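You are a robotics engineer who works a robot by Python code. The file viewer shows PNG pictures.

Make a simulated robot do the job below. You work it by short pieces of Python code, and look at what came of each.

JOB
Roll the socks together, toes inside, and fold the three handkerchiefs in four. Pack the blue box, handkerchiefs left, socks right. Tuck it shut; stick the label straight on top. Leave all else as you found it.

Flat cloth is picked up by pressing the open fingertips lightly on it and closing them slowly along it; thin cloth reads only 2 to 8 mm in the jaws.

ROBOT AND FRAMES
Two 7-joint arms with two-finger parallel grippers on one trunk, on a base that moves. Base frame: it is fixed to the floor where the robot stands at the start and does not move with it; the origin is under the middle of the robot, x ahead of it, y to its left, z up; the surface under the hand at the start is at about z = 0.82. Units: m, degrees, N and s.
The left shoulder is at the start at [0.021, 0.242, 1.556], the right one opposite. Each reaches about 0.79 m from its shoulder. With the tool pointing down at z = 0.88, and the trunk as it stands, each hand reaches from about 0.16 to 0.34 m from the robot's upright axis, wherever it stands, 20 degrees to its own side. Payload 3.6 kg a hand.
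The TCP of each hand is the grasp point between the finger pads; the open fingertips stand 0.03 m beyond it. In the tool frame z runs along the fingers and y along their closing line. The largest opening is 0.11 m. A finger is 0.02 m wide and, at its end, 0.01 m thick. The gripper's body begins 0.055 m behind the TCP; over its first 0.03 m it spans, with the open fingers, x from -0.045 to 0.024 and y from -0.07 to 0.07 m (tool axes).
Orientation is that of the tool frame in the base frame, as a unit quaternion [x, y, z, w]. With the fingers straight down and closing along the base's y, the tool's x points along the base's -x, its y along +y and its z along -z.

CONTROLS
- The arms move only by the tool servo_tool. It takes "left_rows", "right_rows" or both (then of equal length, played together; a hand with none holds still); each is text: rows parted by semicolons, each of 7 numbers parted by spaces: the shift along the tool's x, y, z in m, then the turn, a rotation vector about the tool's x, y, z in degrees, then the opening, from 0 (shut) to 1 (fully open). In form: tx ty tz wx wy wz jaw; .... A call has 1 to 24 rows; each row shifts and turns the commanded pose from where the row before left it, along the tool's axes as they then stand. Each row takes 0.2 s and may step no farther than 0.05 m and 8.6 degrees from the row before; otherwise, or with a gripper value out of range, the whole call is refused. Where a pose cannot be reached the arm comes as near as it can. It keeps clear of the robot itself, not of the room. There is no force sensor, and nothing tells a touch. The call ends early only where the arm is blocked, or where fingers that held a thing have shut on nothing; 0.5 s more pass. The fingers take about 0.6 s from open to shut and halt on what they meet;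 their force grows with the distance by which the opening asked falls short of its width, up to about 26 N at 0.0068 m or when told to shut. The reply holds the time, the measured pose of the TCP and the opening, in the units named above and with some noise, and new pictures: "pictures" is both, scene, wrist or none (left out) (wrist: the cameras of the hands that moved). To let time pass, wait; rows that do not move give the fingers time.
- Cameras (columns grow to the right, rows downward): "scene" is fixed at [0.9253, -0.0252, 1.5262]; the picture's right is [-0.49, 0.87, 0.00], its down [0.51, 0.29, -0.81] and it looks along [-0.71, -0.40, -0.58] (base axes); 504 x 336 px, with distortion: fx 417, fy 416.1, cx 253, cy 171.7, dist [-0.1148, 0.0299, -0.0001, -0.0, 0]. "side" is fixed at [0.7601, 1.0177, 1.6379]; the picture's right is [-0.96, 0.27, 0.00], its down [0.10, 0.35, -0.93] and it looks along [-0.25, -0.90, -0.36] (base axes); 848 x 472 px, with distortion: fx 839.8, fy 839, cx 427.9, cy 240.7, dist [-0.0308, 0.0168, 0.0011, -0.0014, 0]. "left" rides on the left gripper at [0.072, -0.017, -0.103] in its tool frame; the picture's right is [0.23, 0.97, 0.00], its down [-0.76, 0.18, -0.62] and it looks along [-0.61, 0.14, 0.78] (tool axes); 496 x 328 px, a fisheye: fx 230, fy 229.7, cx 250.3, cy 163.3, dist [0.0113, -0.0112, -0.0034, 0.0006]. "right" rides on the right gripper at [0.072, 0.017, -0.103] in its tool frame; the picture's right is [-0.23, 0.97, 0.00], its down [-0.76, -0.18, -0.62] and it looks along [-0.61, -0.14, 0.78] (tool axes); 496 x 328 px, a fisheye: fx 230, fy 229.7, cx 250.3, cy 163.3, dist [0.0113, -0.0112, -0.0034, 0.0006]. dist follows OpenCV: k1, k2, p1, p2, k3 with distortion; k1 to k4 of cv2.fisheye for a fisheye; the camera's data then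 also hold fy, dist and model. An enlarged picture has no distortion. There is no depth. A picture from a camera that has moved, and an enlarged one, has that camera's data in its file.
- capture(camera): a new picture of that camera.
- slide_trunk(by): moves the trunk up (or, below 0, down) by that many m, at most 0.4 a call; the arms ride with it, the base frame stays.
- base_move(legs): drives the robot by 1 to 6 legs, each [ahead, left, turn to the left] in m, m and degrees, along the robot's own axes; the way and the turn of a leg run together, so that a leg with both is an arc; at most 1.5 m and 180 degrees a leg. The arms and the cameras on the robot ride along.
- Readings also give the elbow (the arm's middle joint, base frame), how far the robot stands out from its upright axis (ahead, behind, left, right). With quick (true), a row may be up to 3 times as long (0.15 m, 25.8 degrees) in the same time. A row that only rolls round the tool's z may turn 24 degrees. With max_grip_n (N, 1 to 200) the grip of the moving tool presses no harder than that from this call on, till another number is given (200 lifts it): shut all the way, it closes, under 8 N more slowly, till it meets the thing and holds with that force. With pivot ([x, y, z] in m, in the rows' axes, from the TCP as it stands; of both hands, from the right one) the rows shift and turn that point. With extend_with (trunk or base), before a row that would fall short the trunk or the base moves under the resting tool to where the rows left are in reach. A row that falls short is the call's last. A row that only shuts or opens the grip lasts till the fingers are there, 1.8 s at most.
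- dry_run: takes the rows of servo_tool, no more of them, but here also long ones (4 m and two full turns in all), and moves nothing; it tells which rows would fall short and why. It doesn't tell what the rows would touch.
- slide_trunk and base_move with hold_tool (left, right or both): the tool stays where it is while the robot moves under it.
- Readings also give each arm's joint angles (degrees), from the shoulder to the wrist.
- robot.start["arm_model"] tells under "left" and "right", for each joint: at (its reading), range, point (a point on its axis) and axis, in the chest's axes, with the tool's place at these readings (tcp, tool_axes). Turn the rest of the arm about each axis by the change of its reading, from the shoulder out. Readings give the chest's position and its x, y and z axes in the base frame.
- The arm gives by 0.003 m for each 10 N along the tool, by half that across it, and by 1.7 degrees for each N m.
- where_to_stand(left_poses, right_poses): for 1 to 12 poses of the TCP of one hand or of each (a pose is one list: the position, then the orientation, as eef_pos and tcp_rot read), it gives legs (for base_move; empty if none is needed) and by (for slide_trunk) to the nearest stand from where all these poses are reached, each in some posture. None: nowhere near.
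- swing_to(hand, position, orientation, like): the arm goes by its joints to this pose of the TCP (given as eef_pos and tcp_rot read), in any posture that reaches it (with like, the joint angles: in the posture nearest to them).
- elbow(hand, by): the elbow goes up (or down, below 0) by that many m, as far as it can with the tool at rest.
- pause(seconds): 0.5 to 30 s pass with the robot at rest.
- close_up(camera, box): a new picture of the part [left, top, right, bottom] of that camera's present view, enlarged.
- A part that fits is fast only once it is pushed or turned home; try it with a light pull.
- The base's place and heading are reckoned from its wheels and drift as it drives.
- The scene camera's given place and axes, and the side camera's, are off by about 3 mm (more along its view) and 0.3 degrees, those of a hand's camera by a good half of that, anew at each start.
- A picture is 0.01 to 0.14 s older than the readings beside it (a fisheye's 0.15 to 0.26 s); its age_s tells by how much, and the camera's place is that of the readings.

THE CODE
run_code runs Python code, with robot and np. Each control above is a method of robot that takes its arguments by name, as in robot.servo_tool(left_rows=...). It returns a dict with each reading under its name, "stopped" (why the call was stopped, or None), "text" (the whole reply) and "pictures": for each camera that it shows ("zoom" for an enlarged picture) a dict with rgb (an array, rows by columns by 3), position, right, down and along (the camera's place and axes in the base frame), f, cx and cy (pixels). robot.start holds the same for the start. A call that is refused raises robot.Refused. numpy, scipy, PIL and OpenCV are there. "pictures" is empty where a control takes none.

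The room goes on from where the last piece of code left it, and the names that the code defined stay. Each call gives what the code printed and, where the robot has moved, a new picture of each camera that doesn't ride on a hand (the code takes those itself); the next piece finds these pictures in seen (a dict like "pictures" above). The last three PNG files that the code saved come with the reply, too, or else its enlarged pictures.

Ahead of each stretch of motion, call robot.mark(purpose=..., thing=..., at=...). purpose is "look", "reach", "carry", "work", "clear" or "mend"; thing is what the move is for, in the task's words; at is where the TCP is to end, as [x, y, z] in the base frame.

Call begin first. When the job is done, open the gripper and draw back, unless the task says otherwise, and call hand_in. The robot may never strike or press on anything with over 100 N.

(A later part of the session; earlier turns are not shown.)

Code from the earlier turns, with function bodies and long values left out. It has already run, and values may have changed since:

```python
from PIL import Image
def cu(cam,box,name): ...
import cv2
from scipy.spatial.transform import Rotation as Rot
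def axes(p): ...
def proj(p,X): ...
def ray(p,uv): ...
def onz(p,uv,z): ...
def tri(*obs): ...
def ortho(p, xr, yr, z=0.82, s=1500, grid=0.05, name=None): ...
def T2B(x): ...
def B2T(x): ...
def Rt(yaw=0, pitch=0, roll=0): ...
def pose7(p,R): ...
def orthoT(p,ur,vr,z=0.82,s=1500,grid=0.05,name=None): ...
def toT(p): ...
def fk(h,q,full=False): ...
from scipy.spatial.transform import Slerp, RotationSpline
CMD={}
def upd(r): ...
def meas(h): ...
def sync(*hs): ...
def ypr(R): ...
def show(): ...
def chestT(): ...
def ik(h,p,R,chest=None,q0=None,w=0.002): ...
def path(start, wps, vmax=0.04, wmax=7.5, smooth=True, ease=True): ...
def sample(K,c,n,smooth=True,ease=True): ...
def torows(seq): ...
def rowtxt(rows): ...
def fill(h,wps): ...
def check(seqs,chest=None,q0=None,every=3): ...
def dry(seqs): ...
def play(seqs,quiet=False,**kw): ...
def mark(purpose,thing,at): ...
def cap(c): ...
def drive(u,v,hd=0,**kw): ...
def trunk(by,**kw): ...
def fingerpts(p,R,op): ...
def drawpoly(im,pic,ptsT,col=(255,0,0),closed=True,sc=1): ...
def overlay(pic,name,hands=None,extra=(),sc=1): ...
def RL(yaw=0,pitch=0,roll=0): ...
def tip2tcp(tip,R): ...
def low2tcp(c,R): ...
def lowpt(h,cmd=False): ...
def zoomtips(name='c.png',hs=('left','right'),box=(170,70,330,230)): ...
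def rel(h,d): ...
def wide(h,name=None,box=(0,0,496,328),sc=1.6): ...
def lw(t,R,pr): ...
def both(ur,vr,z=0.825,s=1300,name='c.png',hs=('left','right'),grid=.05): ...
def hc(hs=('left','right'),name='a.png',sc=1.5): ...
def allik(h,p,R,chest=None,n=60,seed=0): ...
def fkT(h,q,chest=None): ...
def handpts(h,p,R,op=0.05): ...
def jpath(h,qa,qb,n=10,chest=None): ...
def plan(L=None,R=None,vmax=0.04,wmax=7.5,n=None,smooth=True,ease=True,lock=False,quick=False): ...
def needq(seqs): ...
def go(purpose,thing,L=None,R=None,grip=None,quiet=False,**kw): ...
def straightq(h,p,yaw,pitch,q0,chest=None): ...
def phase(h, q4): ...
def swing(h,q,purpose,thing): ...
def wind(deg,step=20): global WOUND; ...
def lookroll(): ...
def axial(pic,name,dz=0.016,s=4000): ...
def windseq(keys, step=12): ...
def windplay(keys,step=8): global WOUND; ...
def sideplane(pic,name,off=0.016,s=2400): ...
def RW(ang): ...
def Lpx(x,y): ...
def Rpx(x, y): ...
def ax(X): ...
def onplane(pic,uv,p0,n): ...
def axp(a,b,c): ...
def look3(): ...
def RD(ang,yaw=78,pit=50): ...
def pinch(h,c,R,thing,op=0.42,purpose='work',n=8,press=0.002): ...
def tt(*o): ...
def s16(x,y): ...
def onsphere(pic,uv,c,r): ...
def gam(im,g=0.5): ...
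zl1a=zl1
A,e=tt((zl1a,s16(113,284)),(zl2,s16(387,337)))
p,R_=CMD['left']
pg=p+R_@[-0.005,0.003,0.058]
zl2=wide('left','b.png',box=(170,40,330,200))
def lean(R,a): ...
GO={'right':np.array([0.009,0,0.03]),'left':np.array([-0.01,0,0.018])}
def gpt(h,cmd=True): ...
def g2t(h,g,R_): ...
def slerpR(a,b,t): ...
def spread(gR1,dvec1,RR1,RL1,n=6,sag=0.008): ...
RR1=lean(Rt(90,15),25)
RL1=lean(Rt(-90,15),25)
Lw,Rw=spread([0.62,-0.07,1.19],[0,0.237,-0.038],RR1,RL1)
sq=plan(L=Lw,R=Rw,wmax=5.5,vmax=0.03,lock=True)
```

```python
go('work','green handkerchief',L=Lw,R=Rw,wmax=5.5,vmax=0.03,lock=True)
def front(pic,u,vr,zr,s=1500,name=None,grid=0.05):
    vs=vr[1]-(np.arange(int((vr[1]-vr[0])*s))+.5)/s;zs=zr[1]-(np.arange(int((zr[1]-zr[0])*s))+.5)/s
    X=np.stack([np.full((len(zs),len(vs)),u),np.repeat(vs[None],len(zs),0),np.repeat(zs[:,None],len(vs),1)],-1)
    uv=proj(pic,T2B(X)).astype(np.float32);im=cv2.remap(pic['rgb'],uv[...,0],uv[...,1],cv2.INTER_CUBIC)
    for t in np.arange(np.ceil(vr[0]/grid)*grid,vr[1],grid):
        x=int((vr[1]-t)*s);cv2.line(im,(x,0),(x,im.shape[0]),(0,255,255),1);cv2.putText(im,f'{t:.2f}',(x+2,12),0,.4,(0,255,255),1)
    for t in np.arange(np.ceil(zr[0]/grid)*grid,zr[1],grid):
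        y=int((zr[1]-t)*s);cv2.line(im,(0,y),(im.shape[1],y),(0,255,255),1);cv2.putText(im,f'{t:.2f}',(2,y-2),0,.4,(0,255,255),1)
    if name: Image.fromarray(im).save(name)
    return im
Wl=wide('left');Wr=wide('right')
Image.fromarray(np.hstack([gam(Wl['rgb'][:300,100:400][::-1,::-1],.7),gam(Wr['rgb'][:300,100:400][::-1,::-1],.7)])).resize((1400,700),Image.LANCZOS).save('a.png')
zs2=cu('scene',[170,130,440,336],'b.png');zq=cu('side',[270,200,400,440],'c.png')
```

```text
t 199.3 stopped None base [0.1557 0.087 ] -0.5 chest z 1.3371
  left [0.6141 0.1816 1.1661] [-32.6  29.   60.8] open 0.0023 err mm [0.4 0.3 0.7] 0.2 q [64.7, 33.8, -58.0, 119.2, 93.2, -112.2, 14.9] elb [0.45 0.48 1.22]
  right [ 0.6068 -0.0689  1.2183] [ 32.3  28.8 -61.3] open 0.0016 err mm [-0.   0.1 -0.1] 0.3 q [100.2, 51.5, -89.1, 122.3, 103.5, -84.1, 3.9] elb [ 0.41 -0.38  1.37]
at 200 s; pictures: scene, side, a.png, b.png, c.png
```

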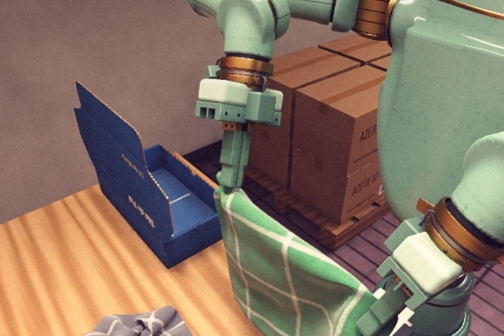

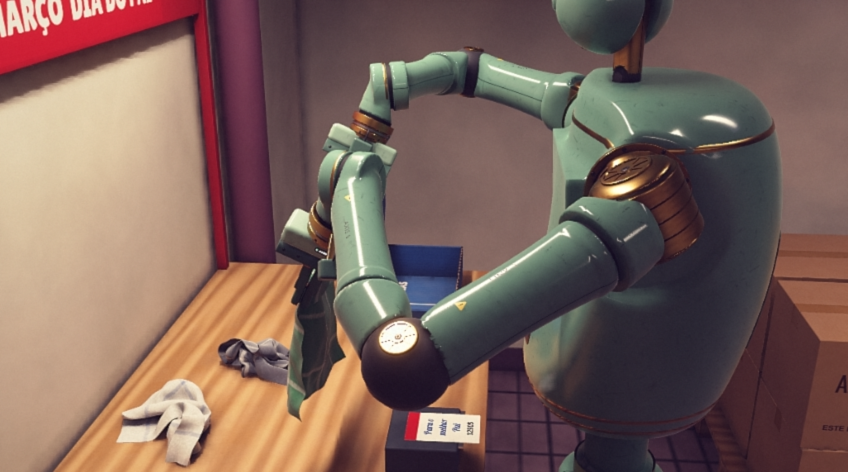

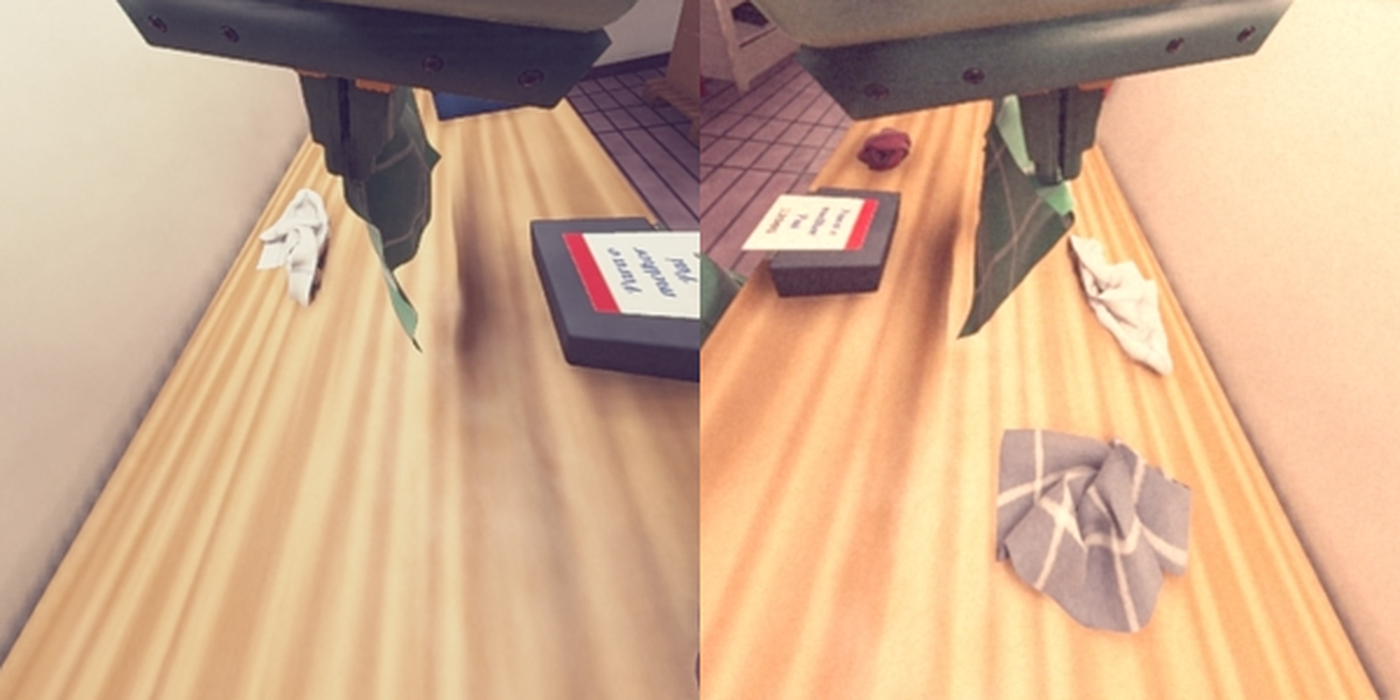

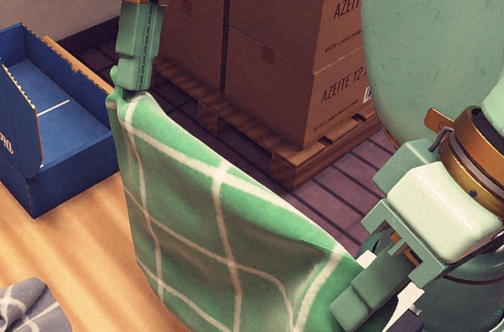

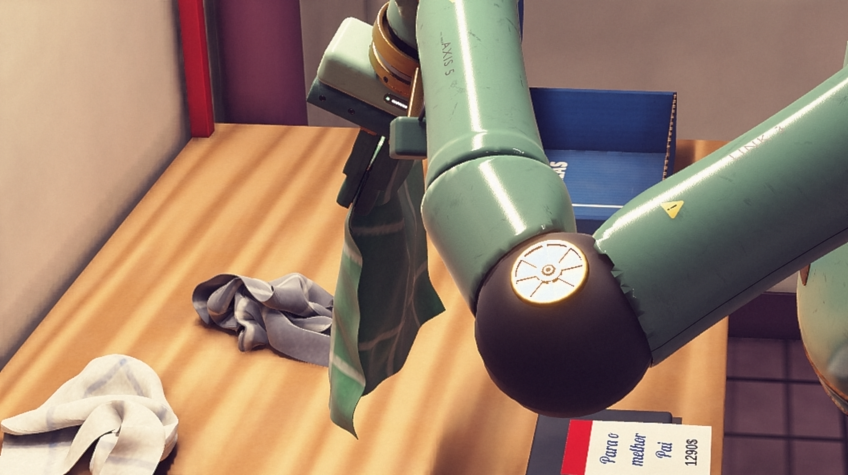

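```python
def wl_px(x,y): return (100+299-x/700*300,299-y/700*300)
def wr_px(x,y): return (100+299-(x-700)/700*300,299-y/700*300)
print('left bottom',tt((Wl,wl_px(421,352)),(zq,(356,438))))
print('right bottom',tt((Wr,wr_px(959,338)),(zq,(444,309))),tt((Wr,wr_px(959,338)),(Wl,wl_px(440,157))))
print(gpt('left',0),gpt('right',0))
front(zs2,0.62,(-0.15,0.25),(0.88,1.25),s=2000,name='a.png');
```

```text
left bottom (array([0.628 , 0.2025, 0.9607]), [0.0028, 0.0028])
right bottom (array([ 0.6101, -0.0529,  0.9267]), [0.0054, 0.0054]) (array([ 0.6137, -0.0537,  0.9314]), [0.0011, 0.0011])
[0.6204 0.1672 1.1527] [ 0.62   -0.0699  1.1899]
at 200 s; pictures: a.png
```

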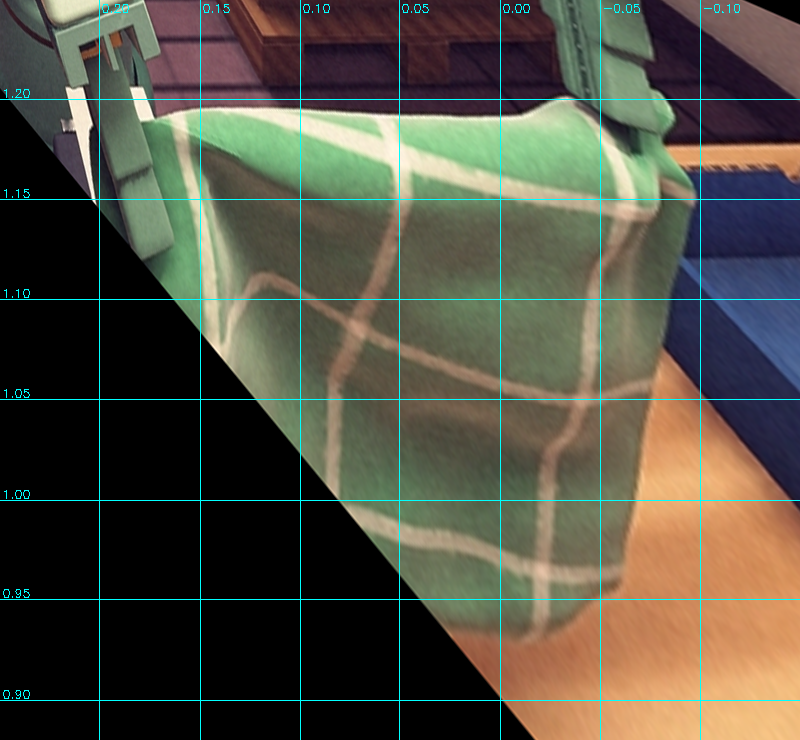

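```python
ZT=0.826
def drape(s,a,ue,lift=0.0,mu=0.5,c0=0.012):
    # point at arc length s from the bottom edge (at u=ue), sheet drawn toward -u, length a lying
    if a<=0: return np.array([ue,ZT+lift+s])
    c=mu*a+c0*min(1,a/0.02);t=s-a
    return np.array([ue-a-c*np.arcsinh(t/c),ZT+np.hypot(t,c)-c])
sR,sL=0.260,0.200;vR,vL=-0.035,0.202
stages=[(0,0.745,0.06,30),(0,0.785,0.012,35),(0.015,0.778,0,38),(0.04,0.765,0,38),(0.07,0.752,0,36),(0.095,0.742,0,34)]
Lw=[];Rw=[]
for a,ue,lf,ln in stages:
    Ra=lean(Rt(90,15),ln);Rb=lean(Rt(-90,15),ln)
    x=drape(sR,a,ue,lf);y=drape(sL,a,ue,lf)
    gR=np.array([x[0],vR,x[1]]);gL=np.array([y[0],vL,y[1]]);print(gR,gL,np.linalg.norm(gR-gL))
    Rw.append((g2t('right',gR,Ra),Ra));Lw.append((g2t('left',gL,Rb),Rb))
sq=plan(L=Lw,R=Rw,vmax=0.028,lock=True);qq=check(sq,every=0)
for h in sq:
    H=np.concatenate([handpts(h,p,R_,0.003) for p,R_,j in sq[h]]);m=(H[:,0]<0.55)&(H[:,1]>0.02)&(H[:,1]<0.19);print(h,H[:,2].min(),H[m][:,2].min() if m.any() else None)
```

```text
[ 0.745 -0.035  1.146] [0.745 0.202 1.086] 0.24447699278255208
[ 0.785 -0.035  1.098] [0.785 0.202 1.038] 0.244476992782552
[ 0.707  -0.035   1.0551] [0.7116 0.202  0.9952] 0.2444767066241031
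[ 0.641  -0.035   1.0163] [0.651  0.202  0.9572] 0.2444752939238953
[ 0.5831 -0.035   0.9747] [0.6001 0.202  0.9172] 0.2444704077704114
[ 0.5432 -0.035   0.9419] [0.5677 0.202  0.8872] 0.24445968238662552
left worst 0.0002
right worst 0.0001
left 0.8668549792718578 0.9421848477088612
right 0.9352549674534583 None
at 200 s; pictures: none, as the robot has not moved
```

```python
go('work','green handkerchief',L=Lw,R=Rw,vmax=0.028,lock=True)
zq=cu('side',[230,360,400,470],'a.png')
Wl=wide('left');Wr=wide('right')
ur,vr=(0.52,0.82),(-0.12,0.30)
Image.fromarray(np.hstack([orthoT(Wl,ur,vr,z=0.825,s=1700),orthoT(Wr,ur,vr,z=0.825,s=1700)])).save('b.png')
orthoT(zq,ur,vr,z=0.822,s=1700,name='c.png');
```

```text
t 203.8 stopped None base [0.1557 0.087 ] -0.5 chest z 1.3363
  left [0.5594 0.2162 0.8994] [-25.9  36.8  68.9] open 0.0023 err mm [ 0.  -0.2 -0.1] 0.2 q [20.2, 37.3, -58.0, 110.4, 30.2, -67.0, -11.4] elb [0.29 0.5  1.09]
  right [ 0.5255 -0.0348  0.9678] [ 25.4  36.7 -69.4] open 0.0016 err mm [-0.2 -0.7 -0.1] 0.3 q [56.7, 46.7, -98.2, 126.7, 34.5, -74.9, 23.7] elb [ 0.38 -0.36  1.19]
at 204 s; pictures: scene, side, a.png, b.png, c.png
```

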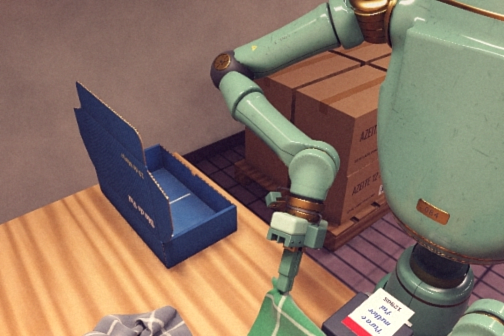

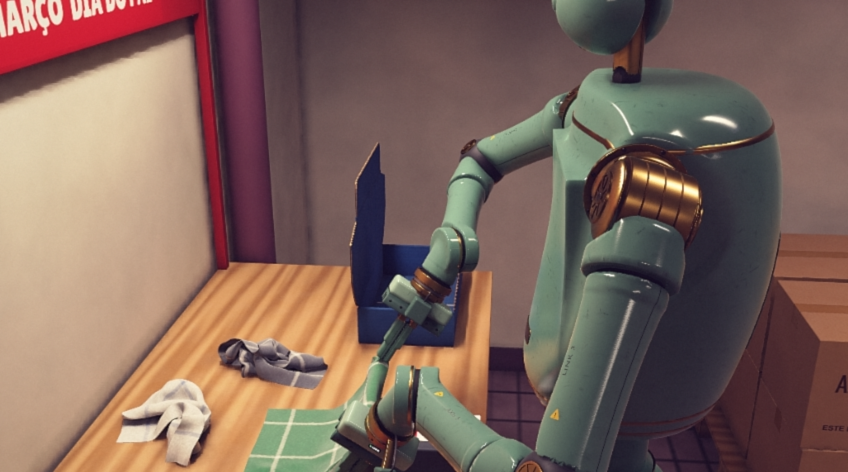

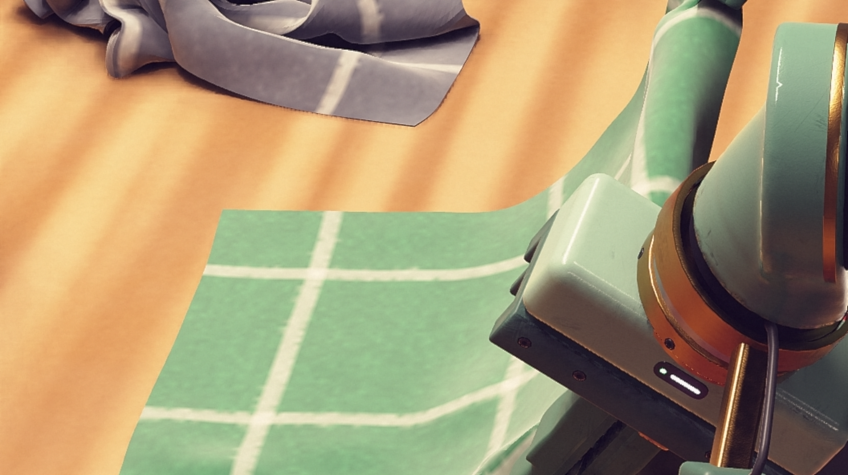

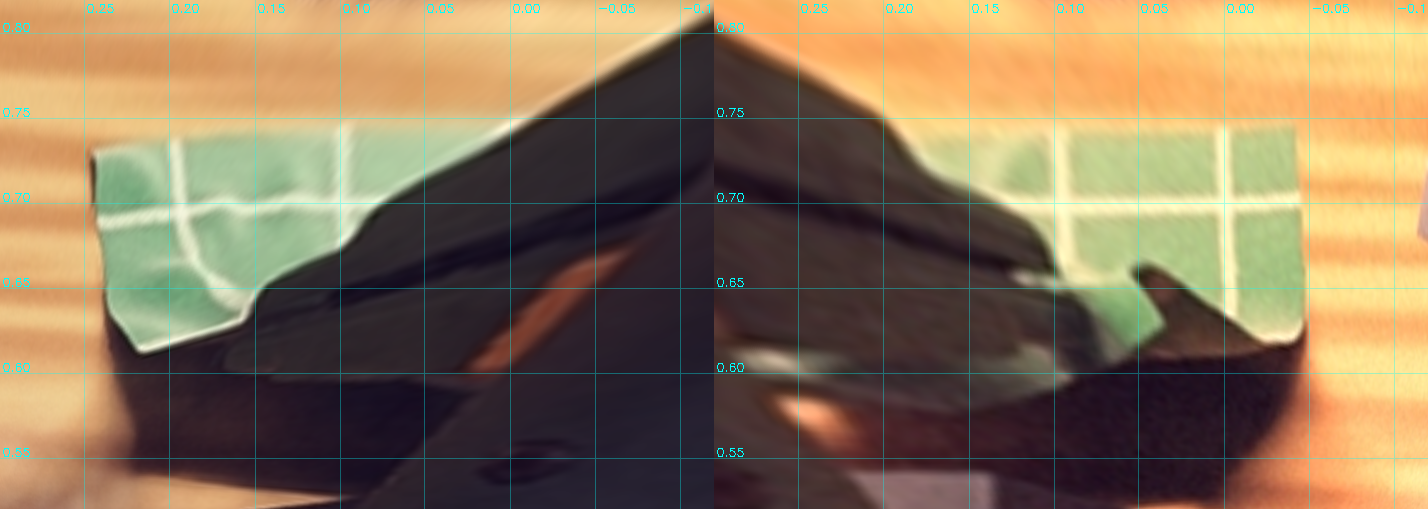

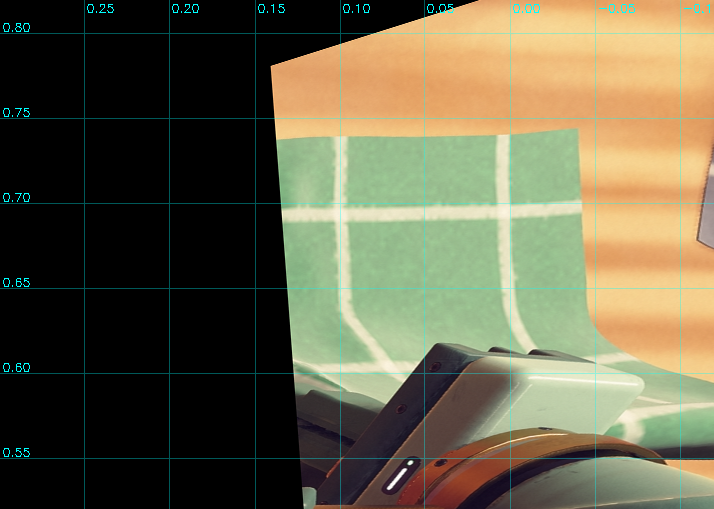

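```python
Rg_=[([0.595,-0.028,0.953],26),([0.655,-0.023,0.935],22),([0.70,-0.020,0.89],19),([0.72,-0.019,0.85],18)]
Lg_=[([0.588,0.209,0.903],22),([0.622,0.214,0.895],12),([0.647,0.217,0.872],4),([0.657,0.218,0.852],0)]
Rw=[(g2t('right',g,lean(Rt(88,15),l)),lean(Rt(88,15),l)) for g,l in Rg_]
Lw=[(g2t('left',g,lean(Rt(-92,15),l)),lean(Rt(-92,15),l)) for g,l in Lg_]
print([round(np.linalg.norm(np.array(a[0])-b[0]),4) for a,b in zip(Rg_,Lg_)])
go('work','green handkerchief',L=Lw,R=Rw,vmax=0.022,wmax=5,lock=True)
def topview(ur=(0.54,0.80),vr=(-0.10,0.30),s=1800,z=0.826):
    global Wl,Wr
    Wl=wide('left',box=(90,0,410,260));Wr=wide('right',box=(90,0,410,260))
    Image.fromarray(np.hstack([orthoT(Wl,ur,vr,z=z,s=s),orthoT(Wr,ur,vr,z=z,s=s)])).save('b.png')
    Image.fromarray(np.hstack([gam(Wl['rgb'][::-1,::-1],.75),gam(Wr['rgb'][::-1,::-1],.75)])).resize((1400,700),Image.LANCZOS).save('a.png')
topview();zq=cu('side',[230,360,400,470],'c.png')
```

```text
[np.float64(0.2423), np.float64(0.2426), np.float64(0.2435), np.float64(0.2452)]
t 206.5 stopped None base [0.1557 0.087 ] -0.5 chest z 1.3364
  left [0.658  0.2316 0.8681] [-90.9  15.    1. ] open 0.0024 err mm [ 0.5 -0.7  1.3] 0.3 q [45.6, 20.3, -57.2, 61.7, 84.3, -85.0, -37.7] elb [0.41 0.42 1.13]
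  right [ 0.7106 -0.0192  0.8795] [ 40.1  23.9 -50.3] open 0.0016 err mm [ 0.3 -1.1 -0.3] 0.3 q [63.2, 20.4, -94.3, 61.8, 79.6, -47.8, -29.2] elb [ 0.45 -0.24  1.18]
at 207 s; pictures: scene, side, b.png, a.png, c.png
```

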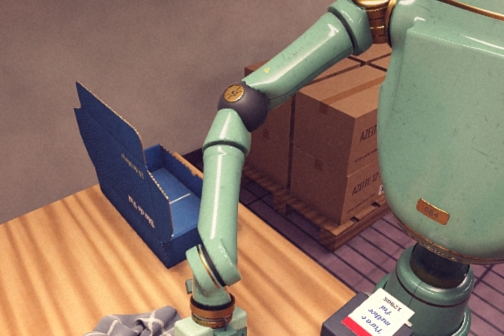

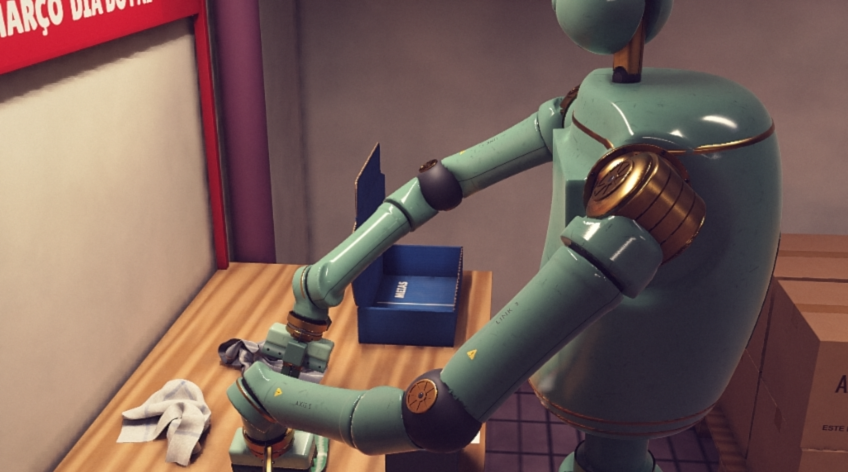

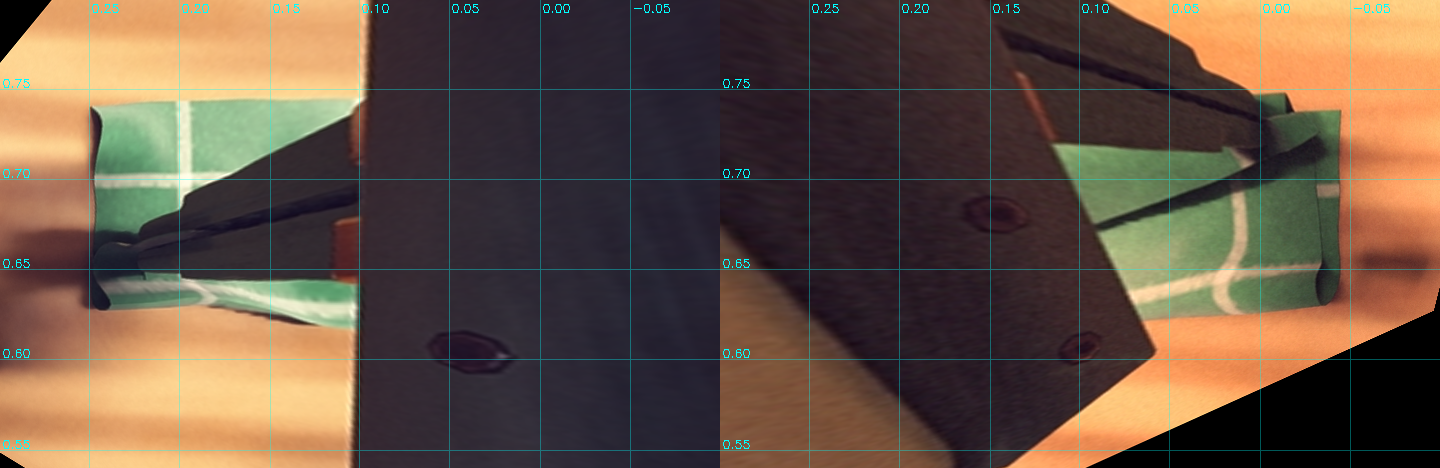

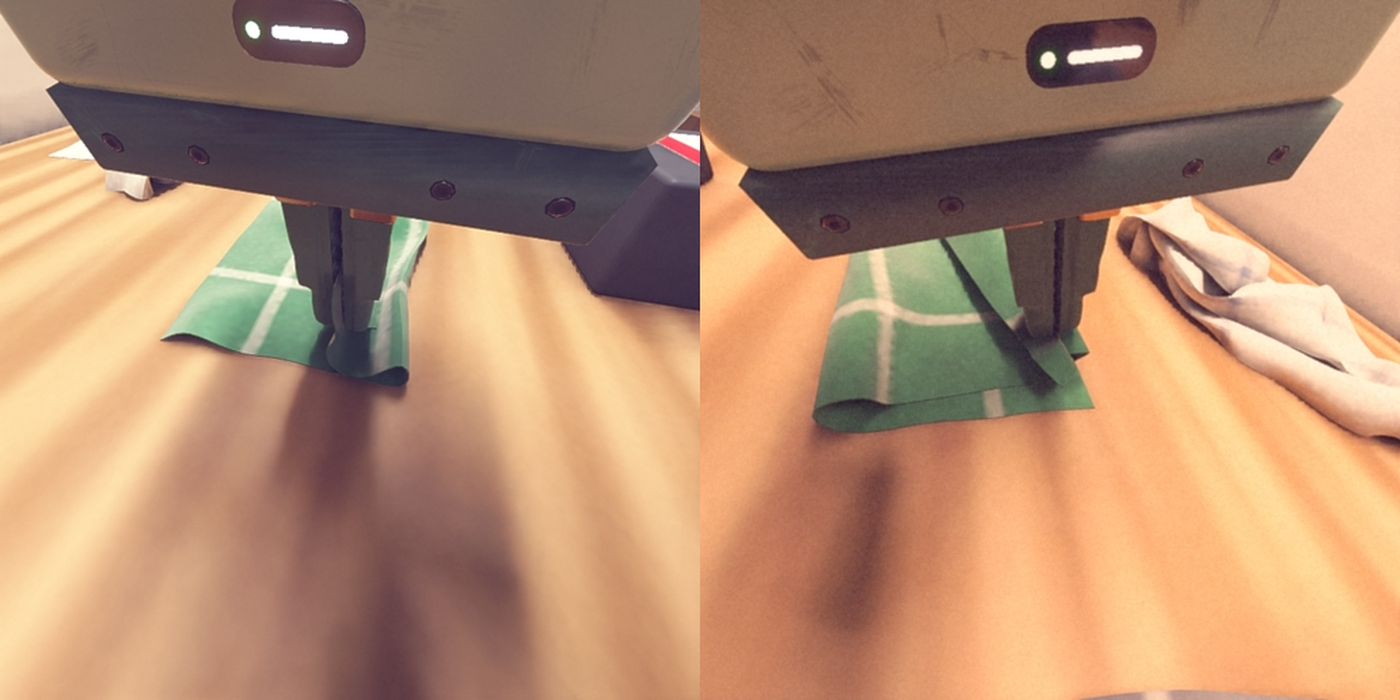

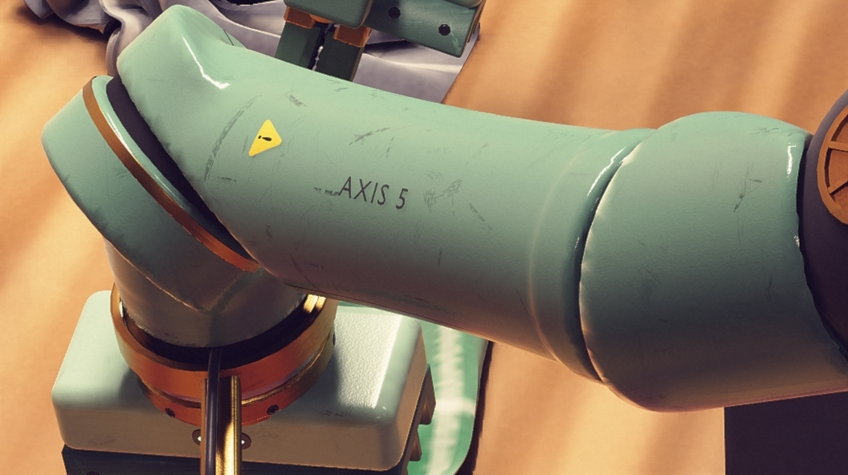

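```python
go('work','green handkerchief',L=[(rel('left',[-0.022,0,0.012]),None),(rel('left',[-0.037,0.001,0.006]),None)],R=[(rel('right',[-0.02,0,0.010]),None),(rel('right',[-0.034,-0.001,-0.004]),None)],vmax=0.012,lock=True,quiet=True)
go('clear','green handkerchief',L=[(rel('left',[0.022,0,0.0]),None,0.45),(rel('left',[0.07,0.0,0.004]),lean(Rt(-92,15),8),0.6),(rel('left',[0.095,0.012,0.06]),lean(Rt(-92,15),20),0.6)],
   R=[(rel('right',[0.012,0,0.002]),None,0.4),(rel('right',[0.035,0,0.02]),lean(Rt(88,15),22),0.5),(rel('right',[0.035,-0.02,0.075]),lean(Rt(88,15),24),0.5)],vmax=0.016,lock=True)
topview()
```

```text
t 210.5 stopped None base [0.1557 0.087 ] -0.5 chest z 1.3356
  left [0.7161 0.245  0.9336] [-38.8  24.3  56.1] open 0.0649 err mm [ 0.6 -0.3  0.8] 0.3 q [46.7, 26.3, -54.8, 74.5, 70.8, -74.8, -37.9] elb [0.41 0.45 1.14]
  right [ 0.7119 -0.0398  0.9512] [ 33.   28.2 -58.3] open 0.0538 err mm [ 0.5 -0.8  0.4] 0.3 q [69.8, 30.6, -94.8, 80.3, 72.9, -52.3, -17.0] elb [ 0.45 -0.29  1.22]
at 211 s; pictures: scene, side, b.png, a.png
```

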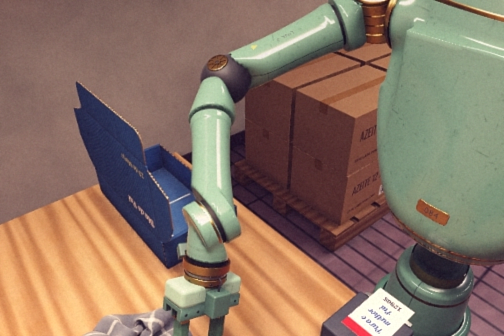

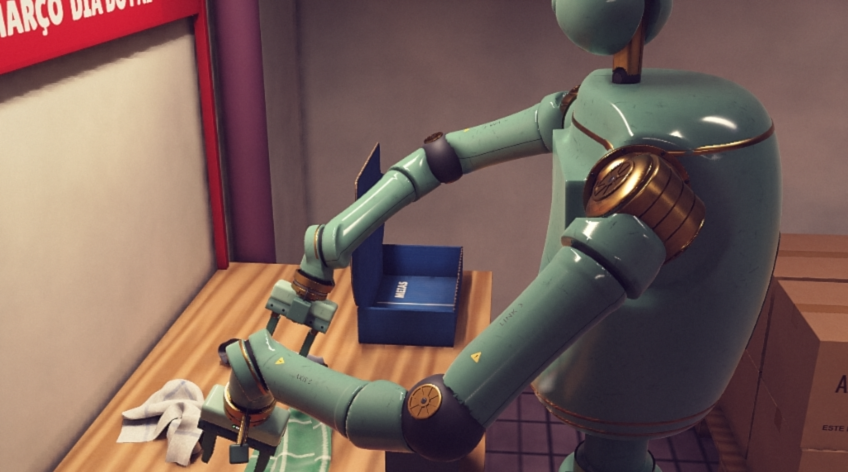

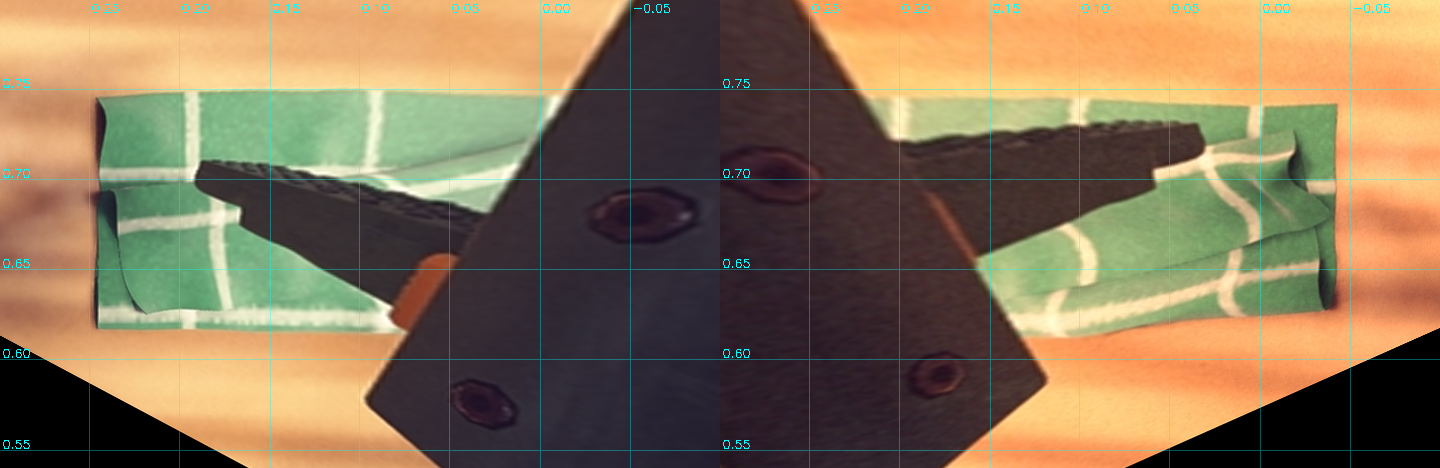

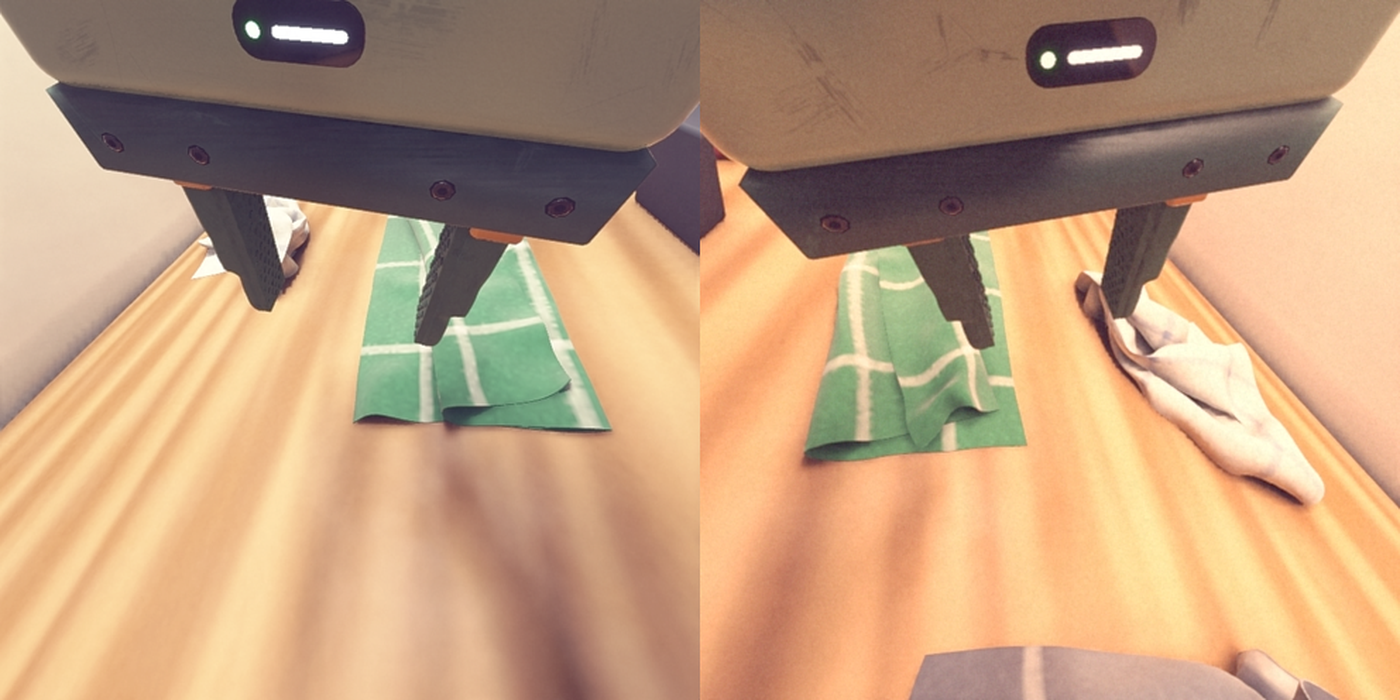

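```python
mark('mend','green handkerchief',CMD['right'][0])
trunk(-0.13,hold_tool='both')
RRp=Rt(88,15);RLp=Rt(-92,15)
go('mend','green handkerchief',L=[(low2tcp([0.745,0.225,0.85],RLp),RLp,0.39)],R=[(low2tcp([0.762,-0.022,0.85],RRp),RRp,0.39)],vmax=0.025)
topview(ur=(0.64,0.80))
```

```text
t 213.1 stopped None base [0.1557 0.087 ] -0.5 chest z 1.208
  left [0.7162 0.2448 0.9336] [-38.8  24.5  56.1] open 0.0649 err mm [0. 0. 0.] 0.0 q [57.9, 34.2, -51.8, 96.9, 84.5, -96.8, -17.8] elb [0.45 0.49 1.05]
  right [ 0.7118 -0.0392  0.9517] [ 33.1  28.3 -58.3] open 0.0538 err mm [0. 0. 0.] 0.0 q [86.8, 39.0, -91.6, 101.0, 83.8, -69.7, -4.8] elb [ 0.48 -0.33  1.16]
t 215.1 stopped None base [0.1557 0.087 ] -0.5 chest z 1.2079
  left [0.7442 0.2242 0.8809] [-92.6  15.   -0.5] open 0.0419 err mm [-0.8  0.2 -0.4] 0.2 q [65.4, 19.5, -54.9, 63.1, 98.9, -105.0, -25.7] elb [0.49 0.41 1.06]
  right [ 0.7619 -0.022   0.8809] [87.7 15.1 -0. ] open 0.0419 err mm [-0.2 -0.9 -0.4] 0.3 q [82.1, 17.3, -88.7, 54.2, 115.9, -82.3, -30.2] elb [ 0.52 -0.22  1.12]
at 215 s; pictures: scene, side, b.png, a.png
```

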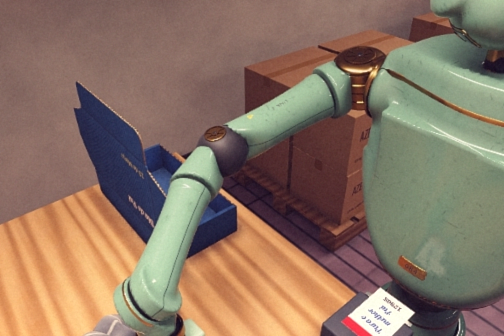

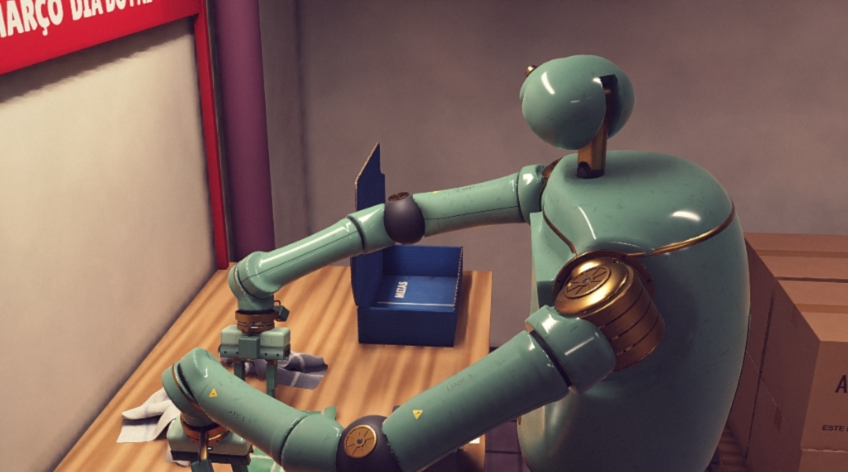

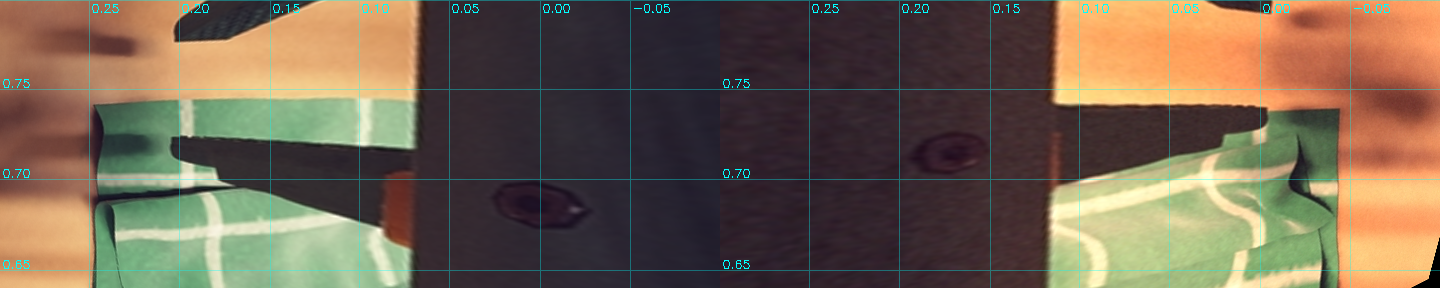

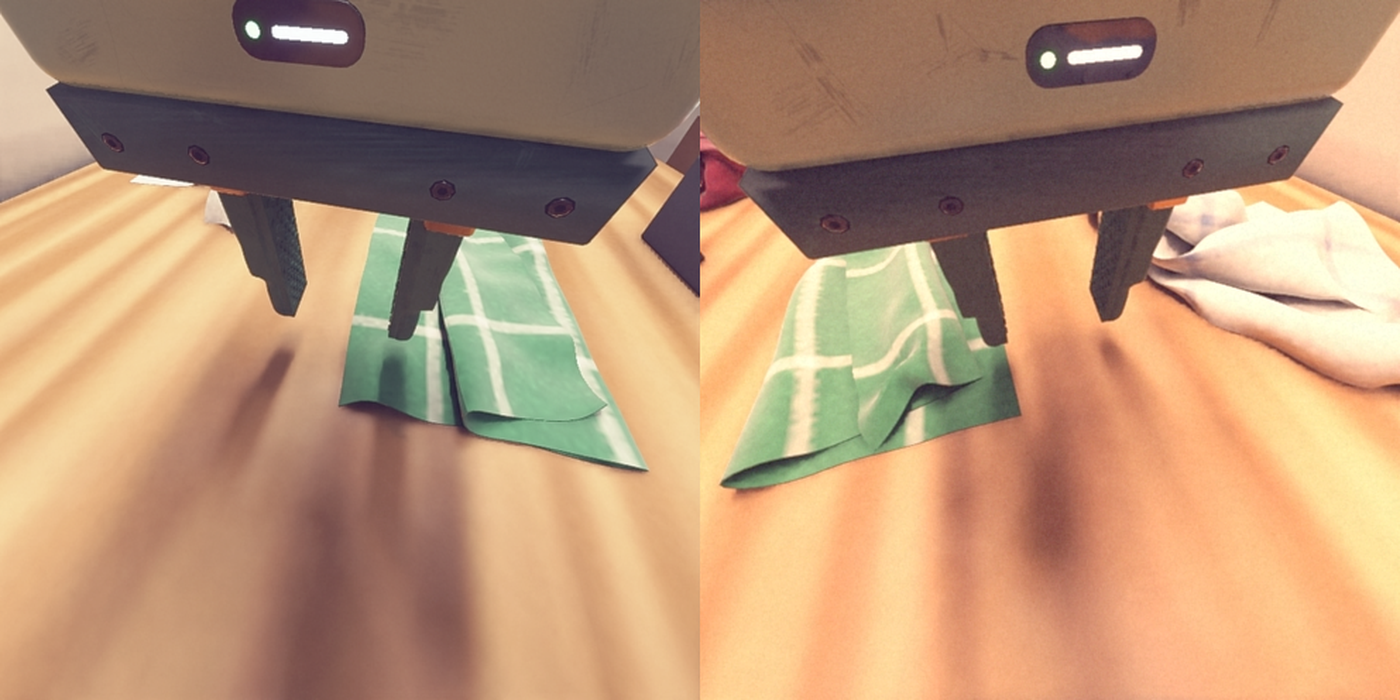

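```python
import inspect
topview((0.56,0.82),(-0.12,0.32),1800,0.826) if False else None
```

```text
at 215 s; pictures: none, as the robot has not moved
```

```python
topview((0.56,0.82),(-0.12,0.32),1600,0.826)
sc=cap('scene');sd=cap('side')
Image.fromarray(np.vstack([np.array(Image.fromarray(sc['rgb']).resize((848,565))),sd['rgb']])).save('c.png')
show()
```

```text
t 215.1 stopped None base [0.1557 0.087 ] -0.5 chest z 1.2079
  left [0.7442 0.2242 0.8809] [-92.6  15.   -0.5] open 0.0419 err mm [-0.8  0.2 -0.4] 0.2 q [65.4, 19.5, -54.9, 63.1, 98.9, -105.0, -25.7] elb [0.49 0.41 1.06]
  right [ 0.7619 -0.022   0.8809] [87.7 15.1 -0. ] open 0.0419 err mm [-0.2 -0.9 -0.4] 0.3 q [82.1, 17.3, -88.7, 54.2, 115.9, -82.3, -30.2] elb [ 0.52 -0.22  1.12]
at 215 s; pictures: b.png, a.png, c.png
```

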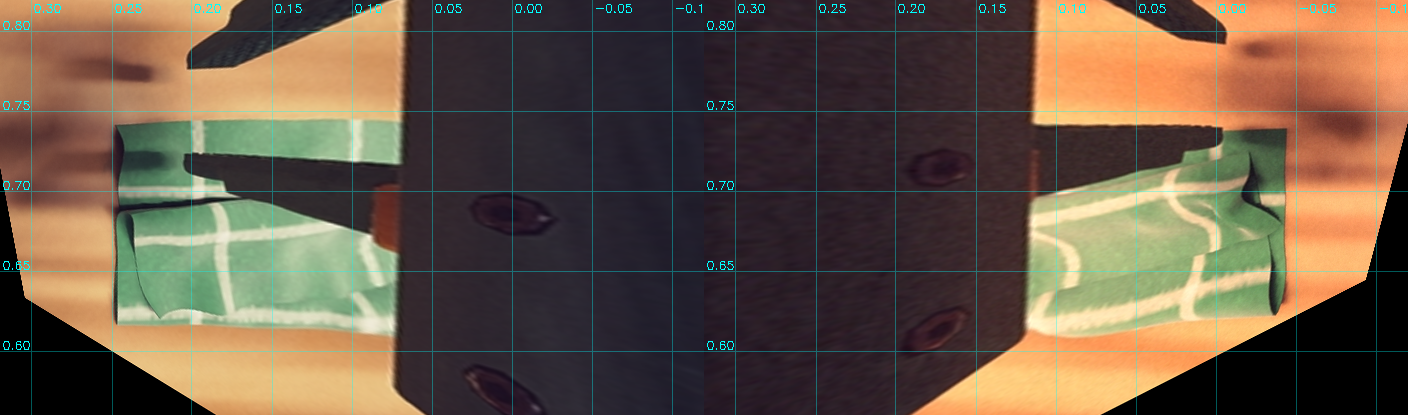

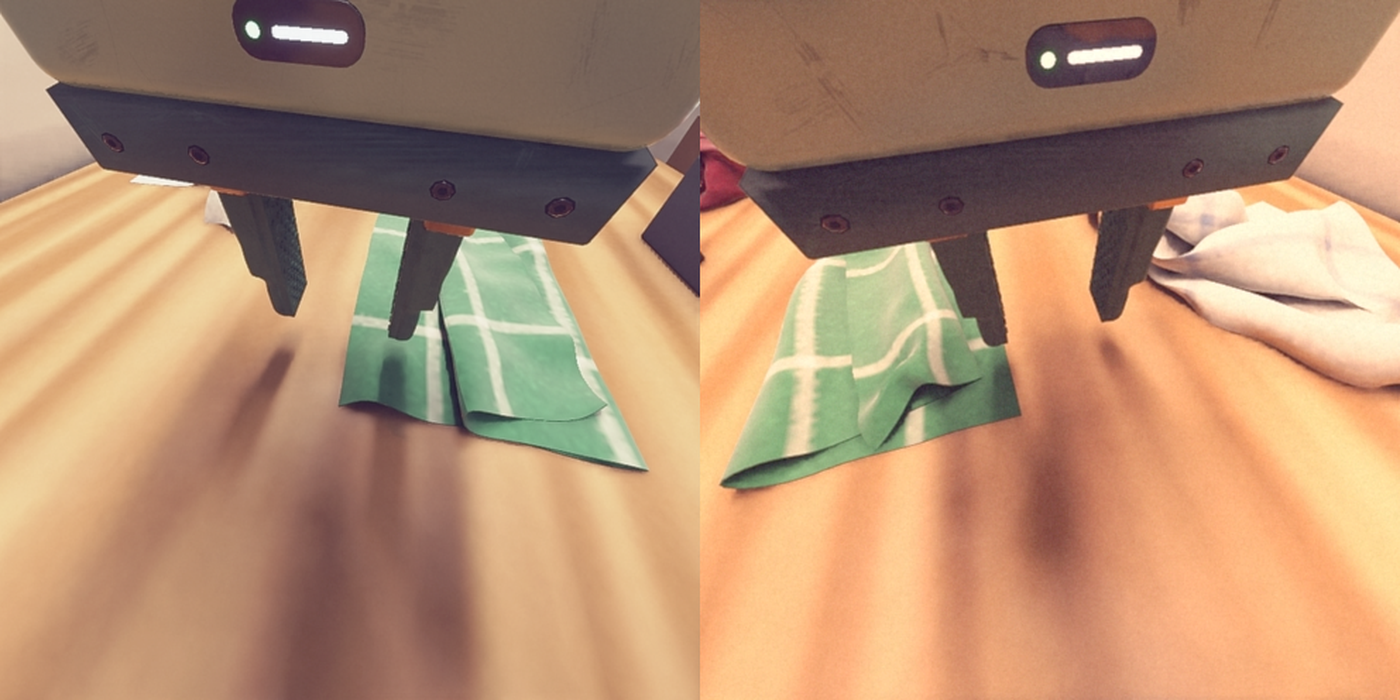

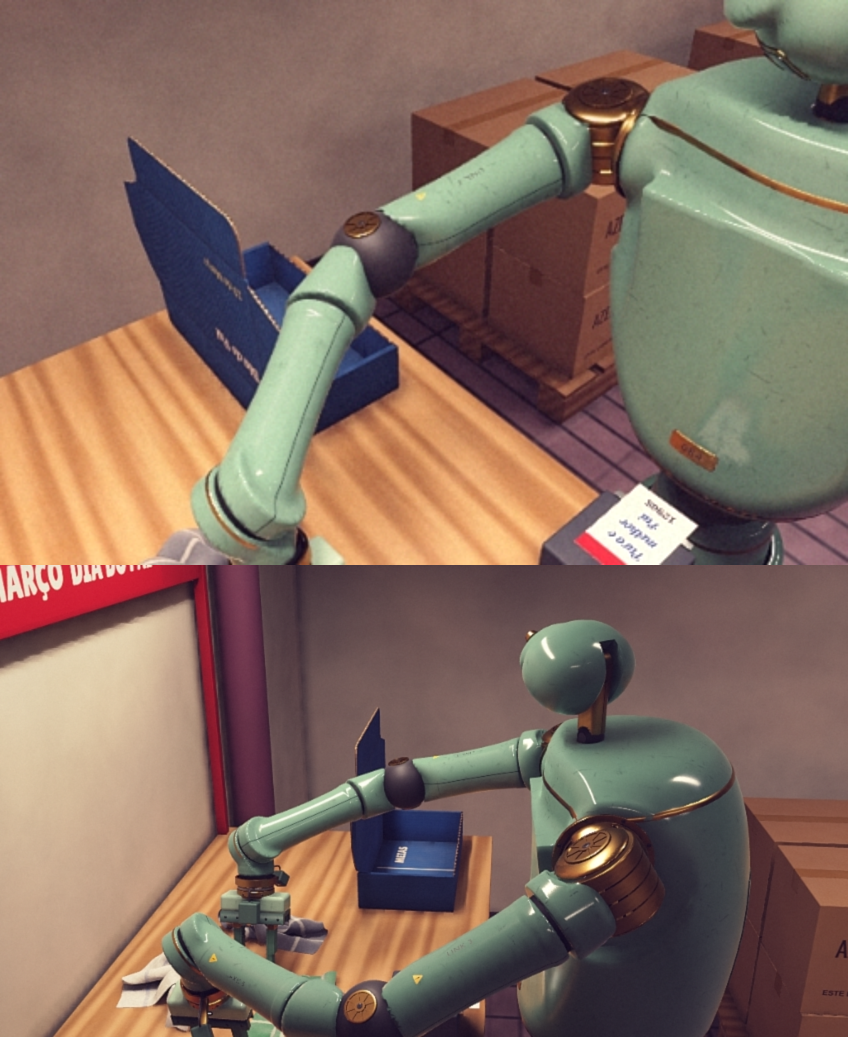

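```python
go('mend','green handkerchief',
   L=[(low2tcp([0.738,0.227,0.833],RLp),RLp,0.39),(low2tcp([0.726,0.227,0.829],RLp),RLp,0.39),(low2tcp([0.716,0.227,0.8285],RLp),RLp,0.39)],
   R=[(low2tcp([0.757,-0.025,0.831],RRp),RRp,0.39),(low2tcp([0.738,-0.026,0.8275],RRp),RRp,0.39),(low2tcp([0.714,-0.026,0.827],RRp),RRp,0.39)],vmax=0.012,lock=True)
print(lowpt('left'),lowpt('right'))
topview((0.56,0.82),(-0.12,0.32),1600,0.826)
```

```text
t 217.2 stopped None base [0.1557 0.087 ] -0.5 chest z 1.2068
  left [0.7156 0.2258 0.8592] [-91.9  15.   -0. ] open 0.0419 err mm [-0.3 -0.3 -0.6] 0.1 q [60.7, 23.3, -55.7, 71.9, 97.3, -103.1, -22.5] elb [0.47 0.43 1.04]
  right [ 0.7144 -0.0258  0.858 ] [87.7 15.1 -0. ] open 0.0419 err mm [ 0.4 -0.7 -0.3] 0.3 q [80.7, 25.3, -92.8, 71.5, 110.5, -76.1, -22.3] elb [ 0.5  -0.26  1.12]
[0.7157 0.2267 0.8279] [ 0.7144 -0.0267  0.8267]
at 217 s; pictures: scene, side, b.png, a.png
```

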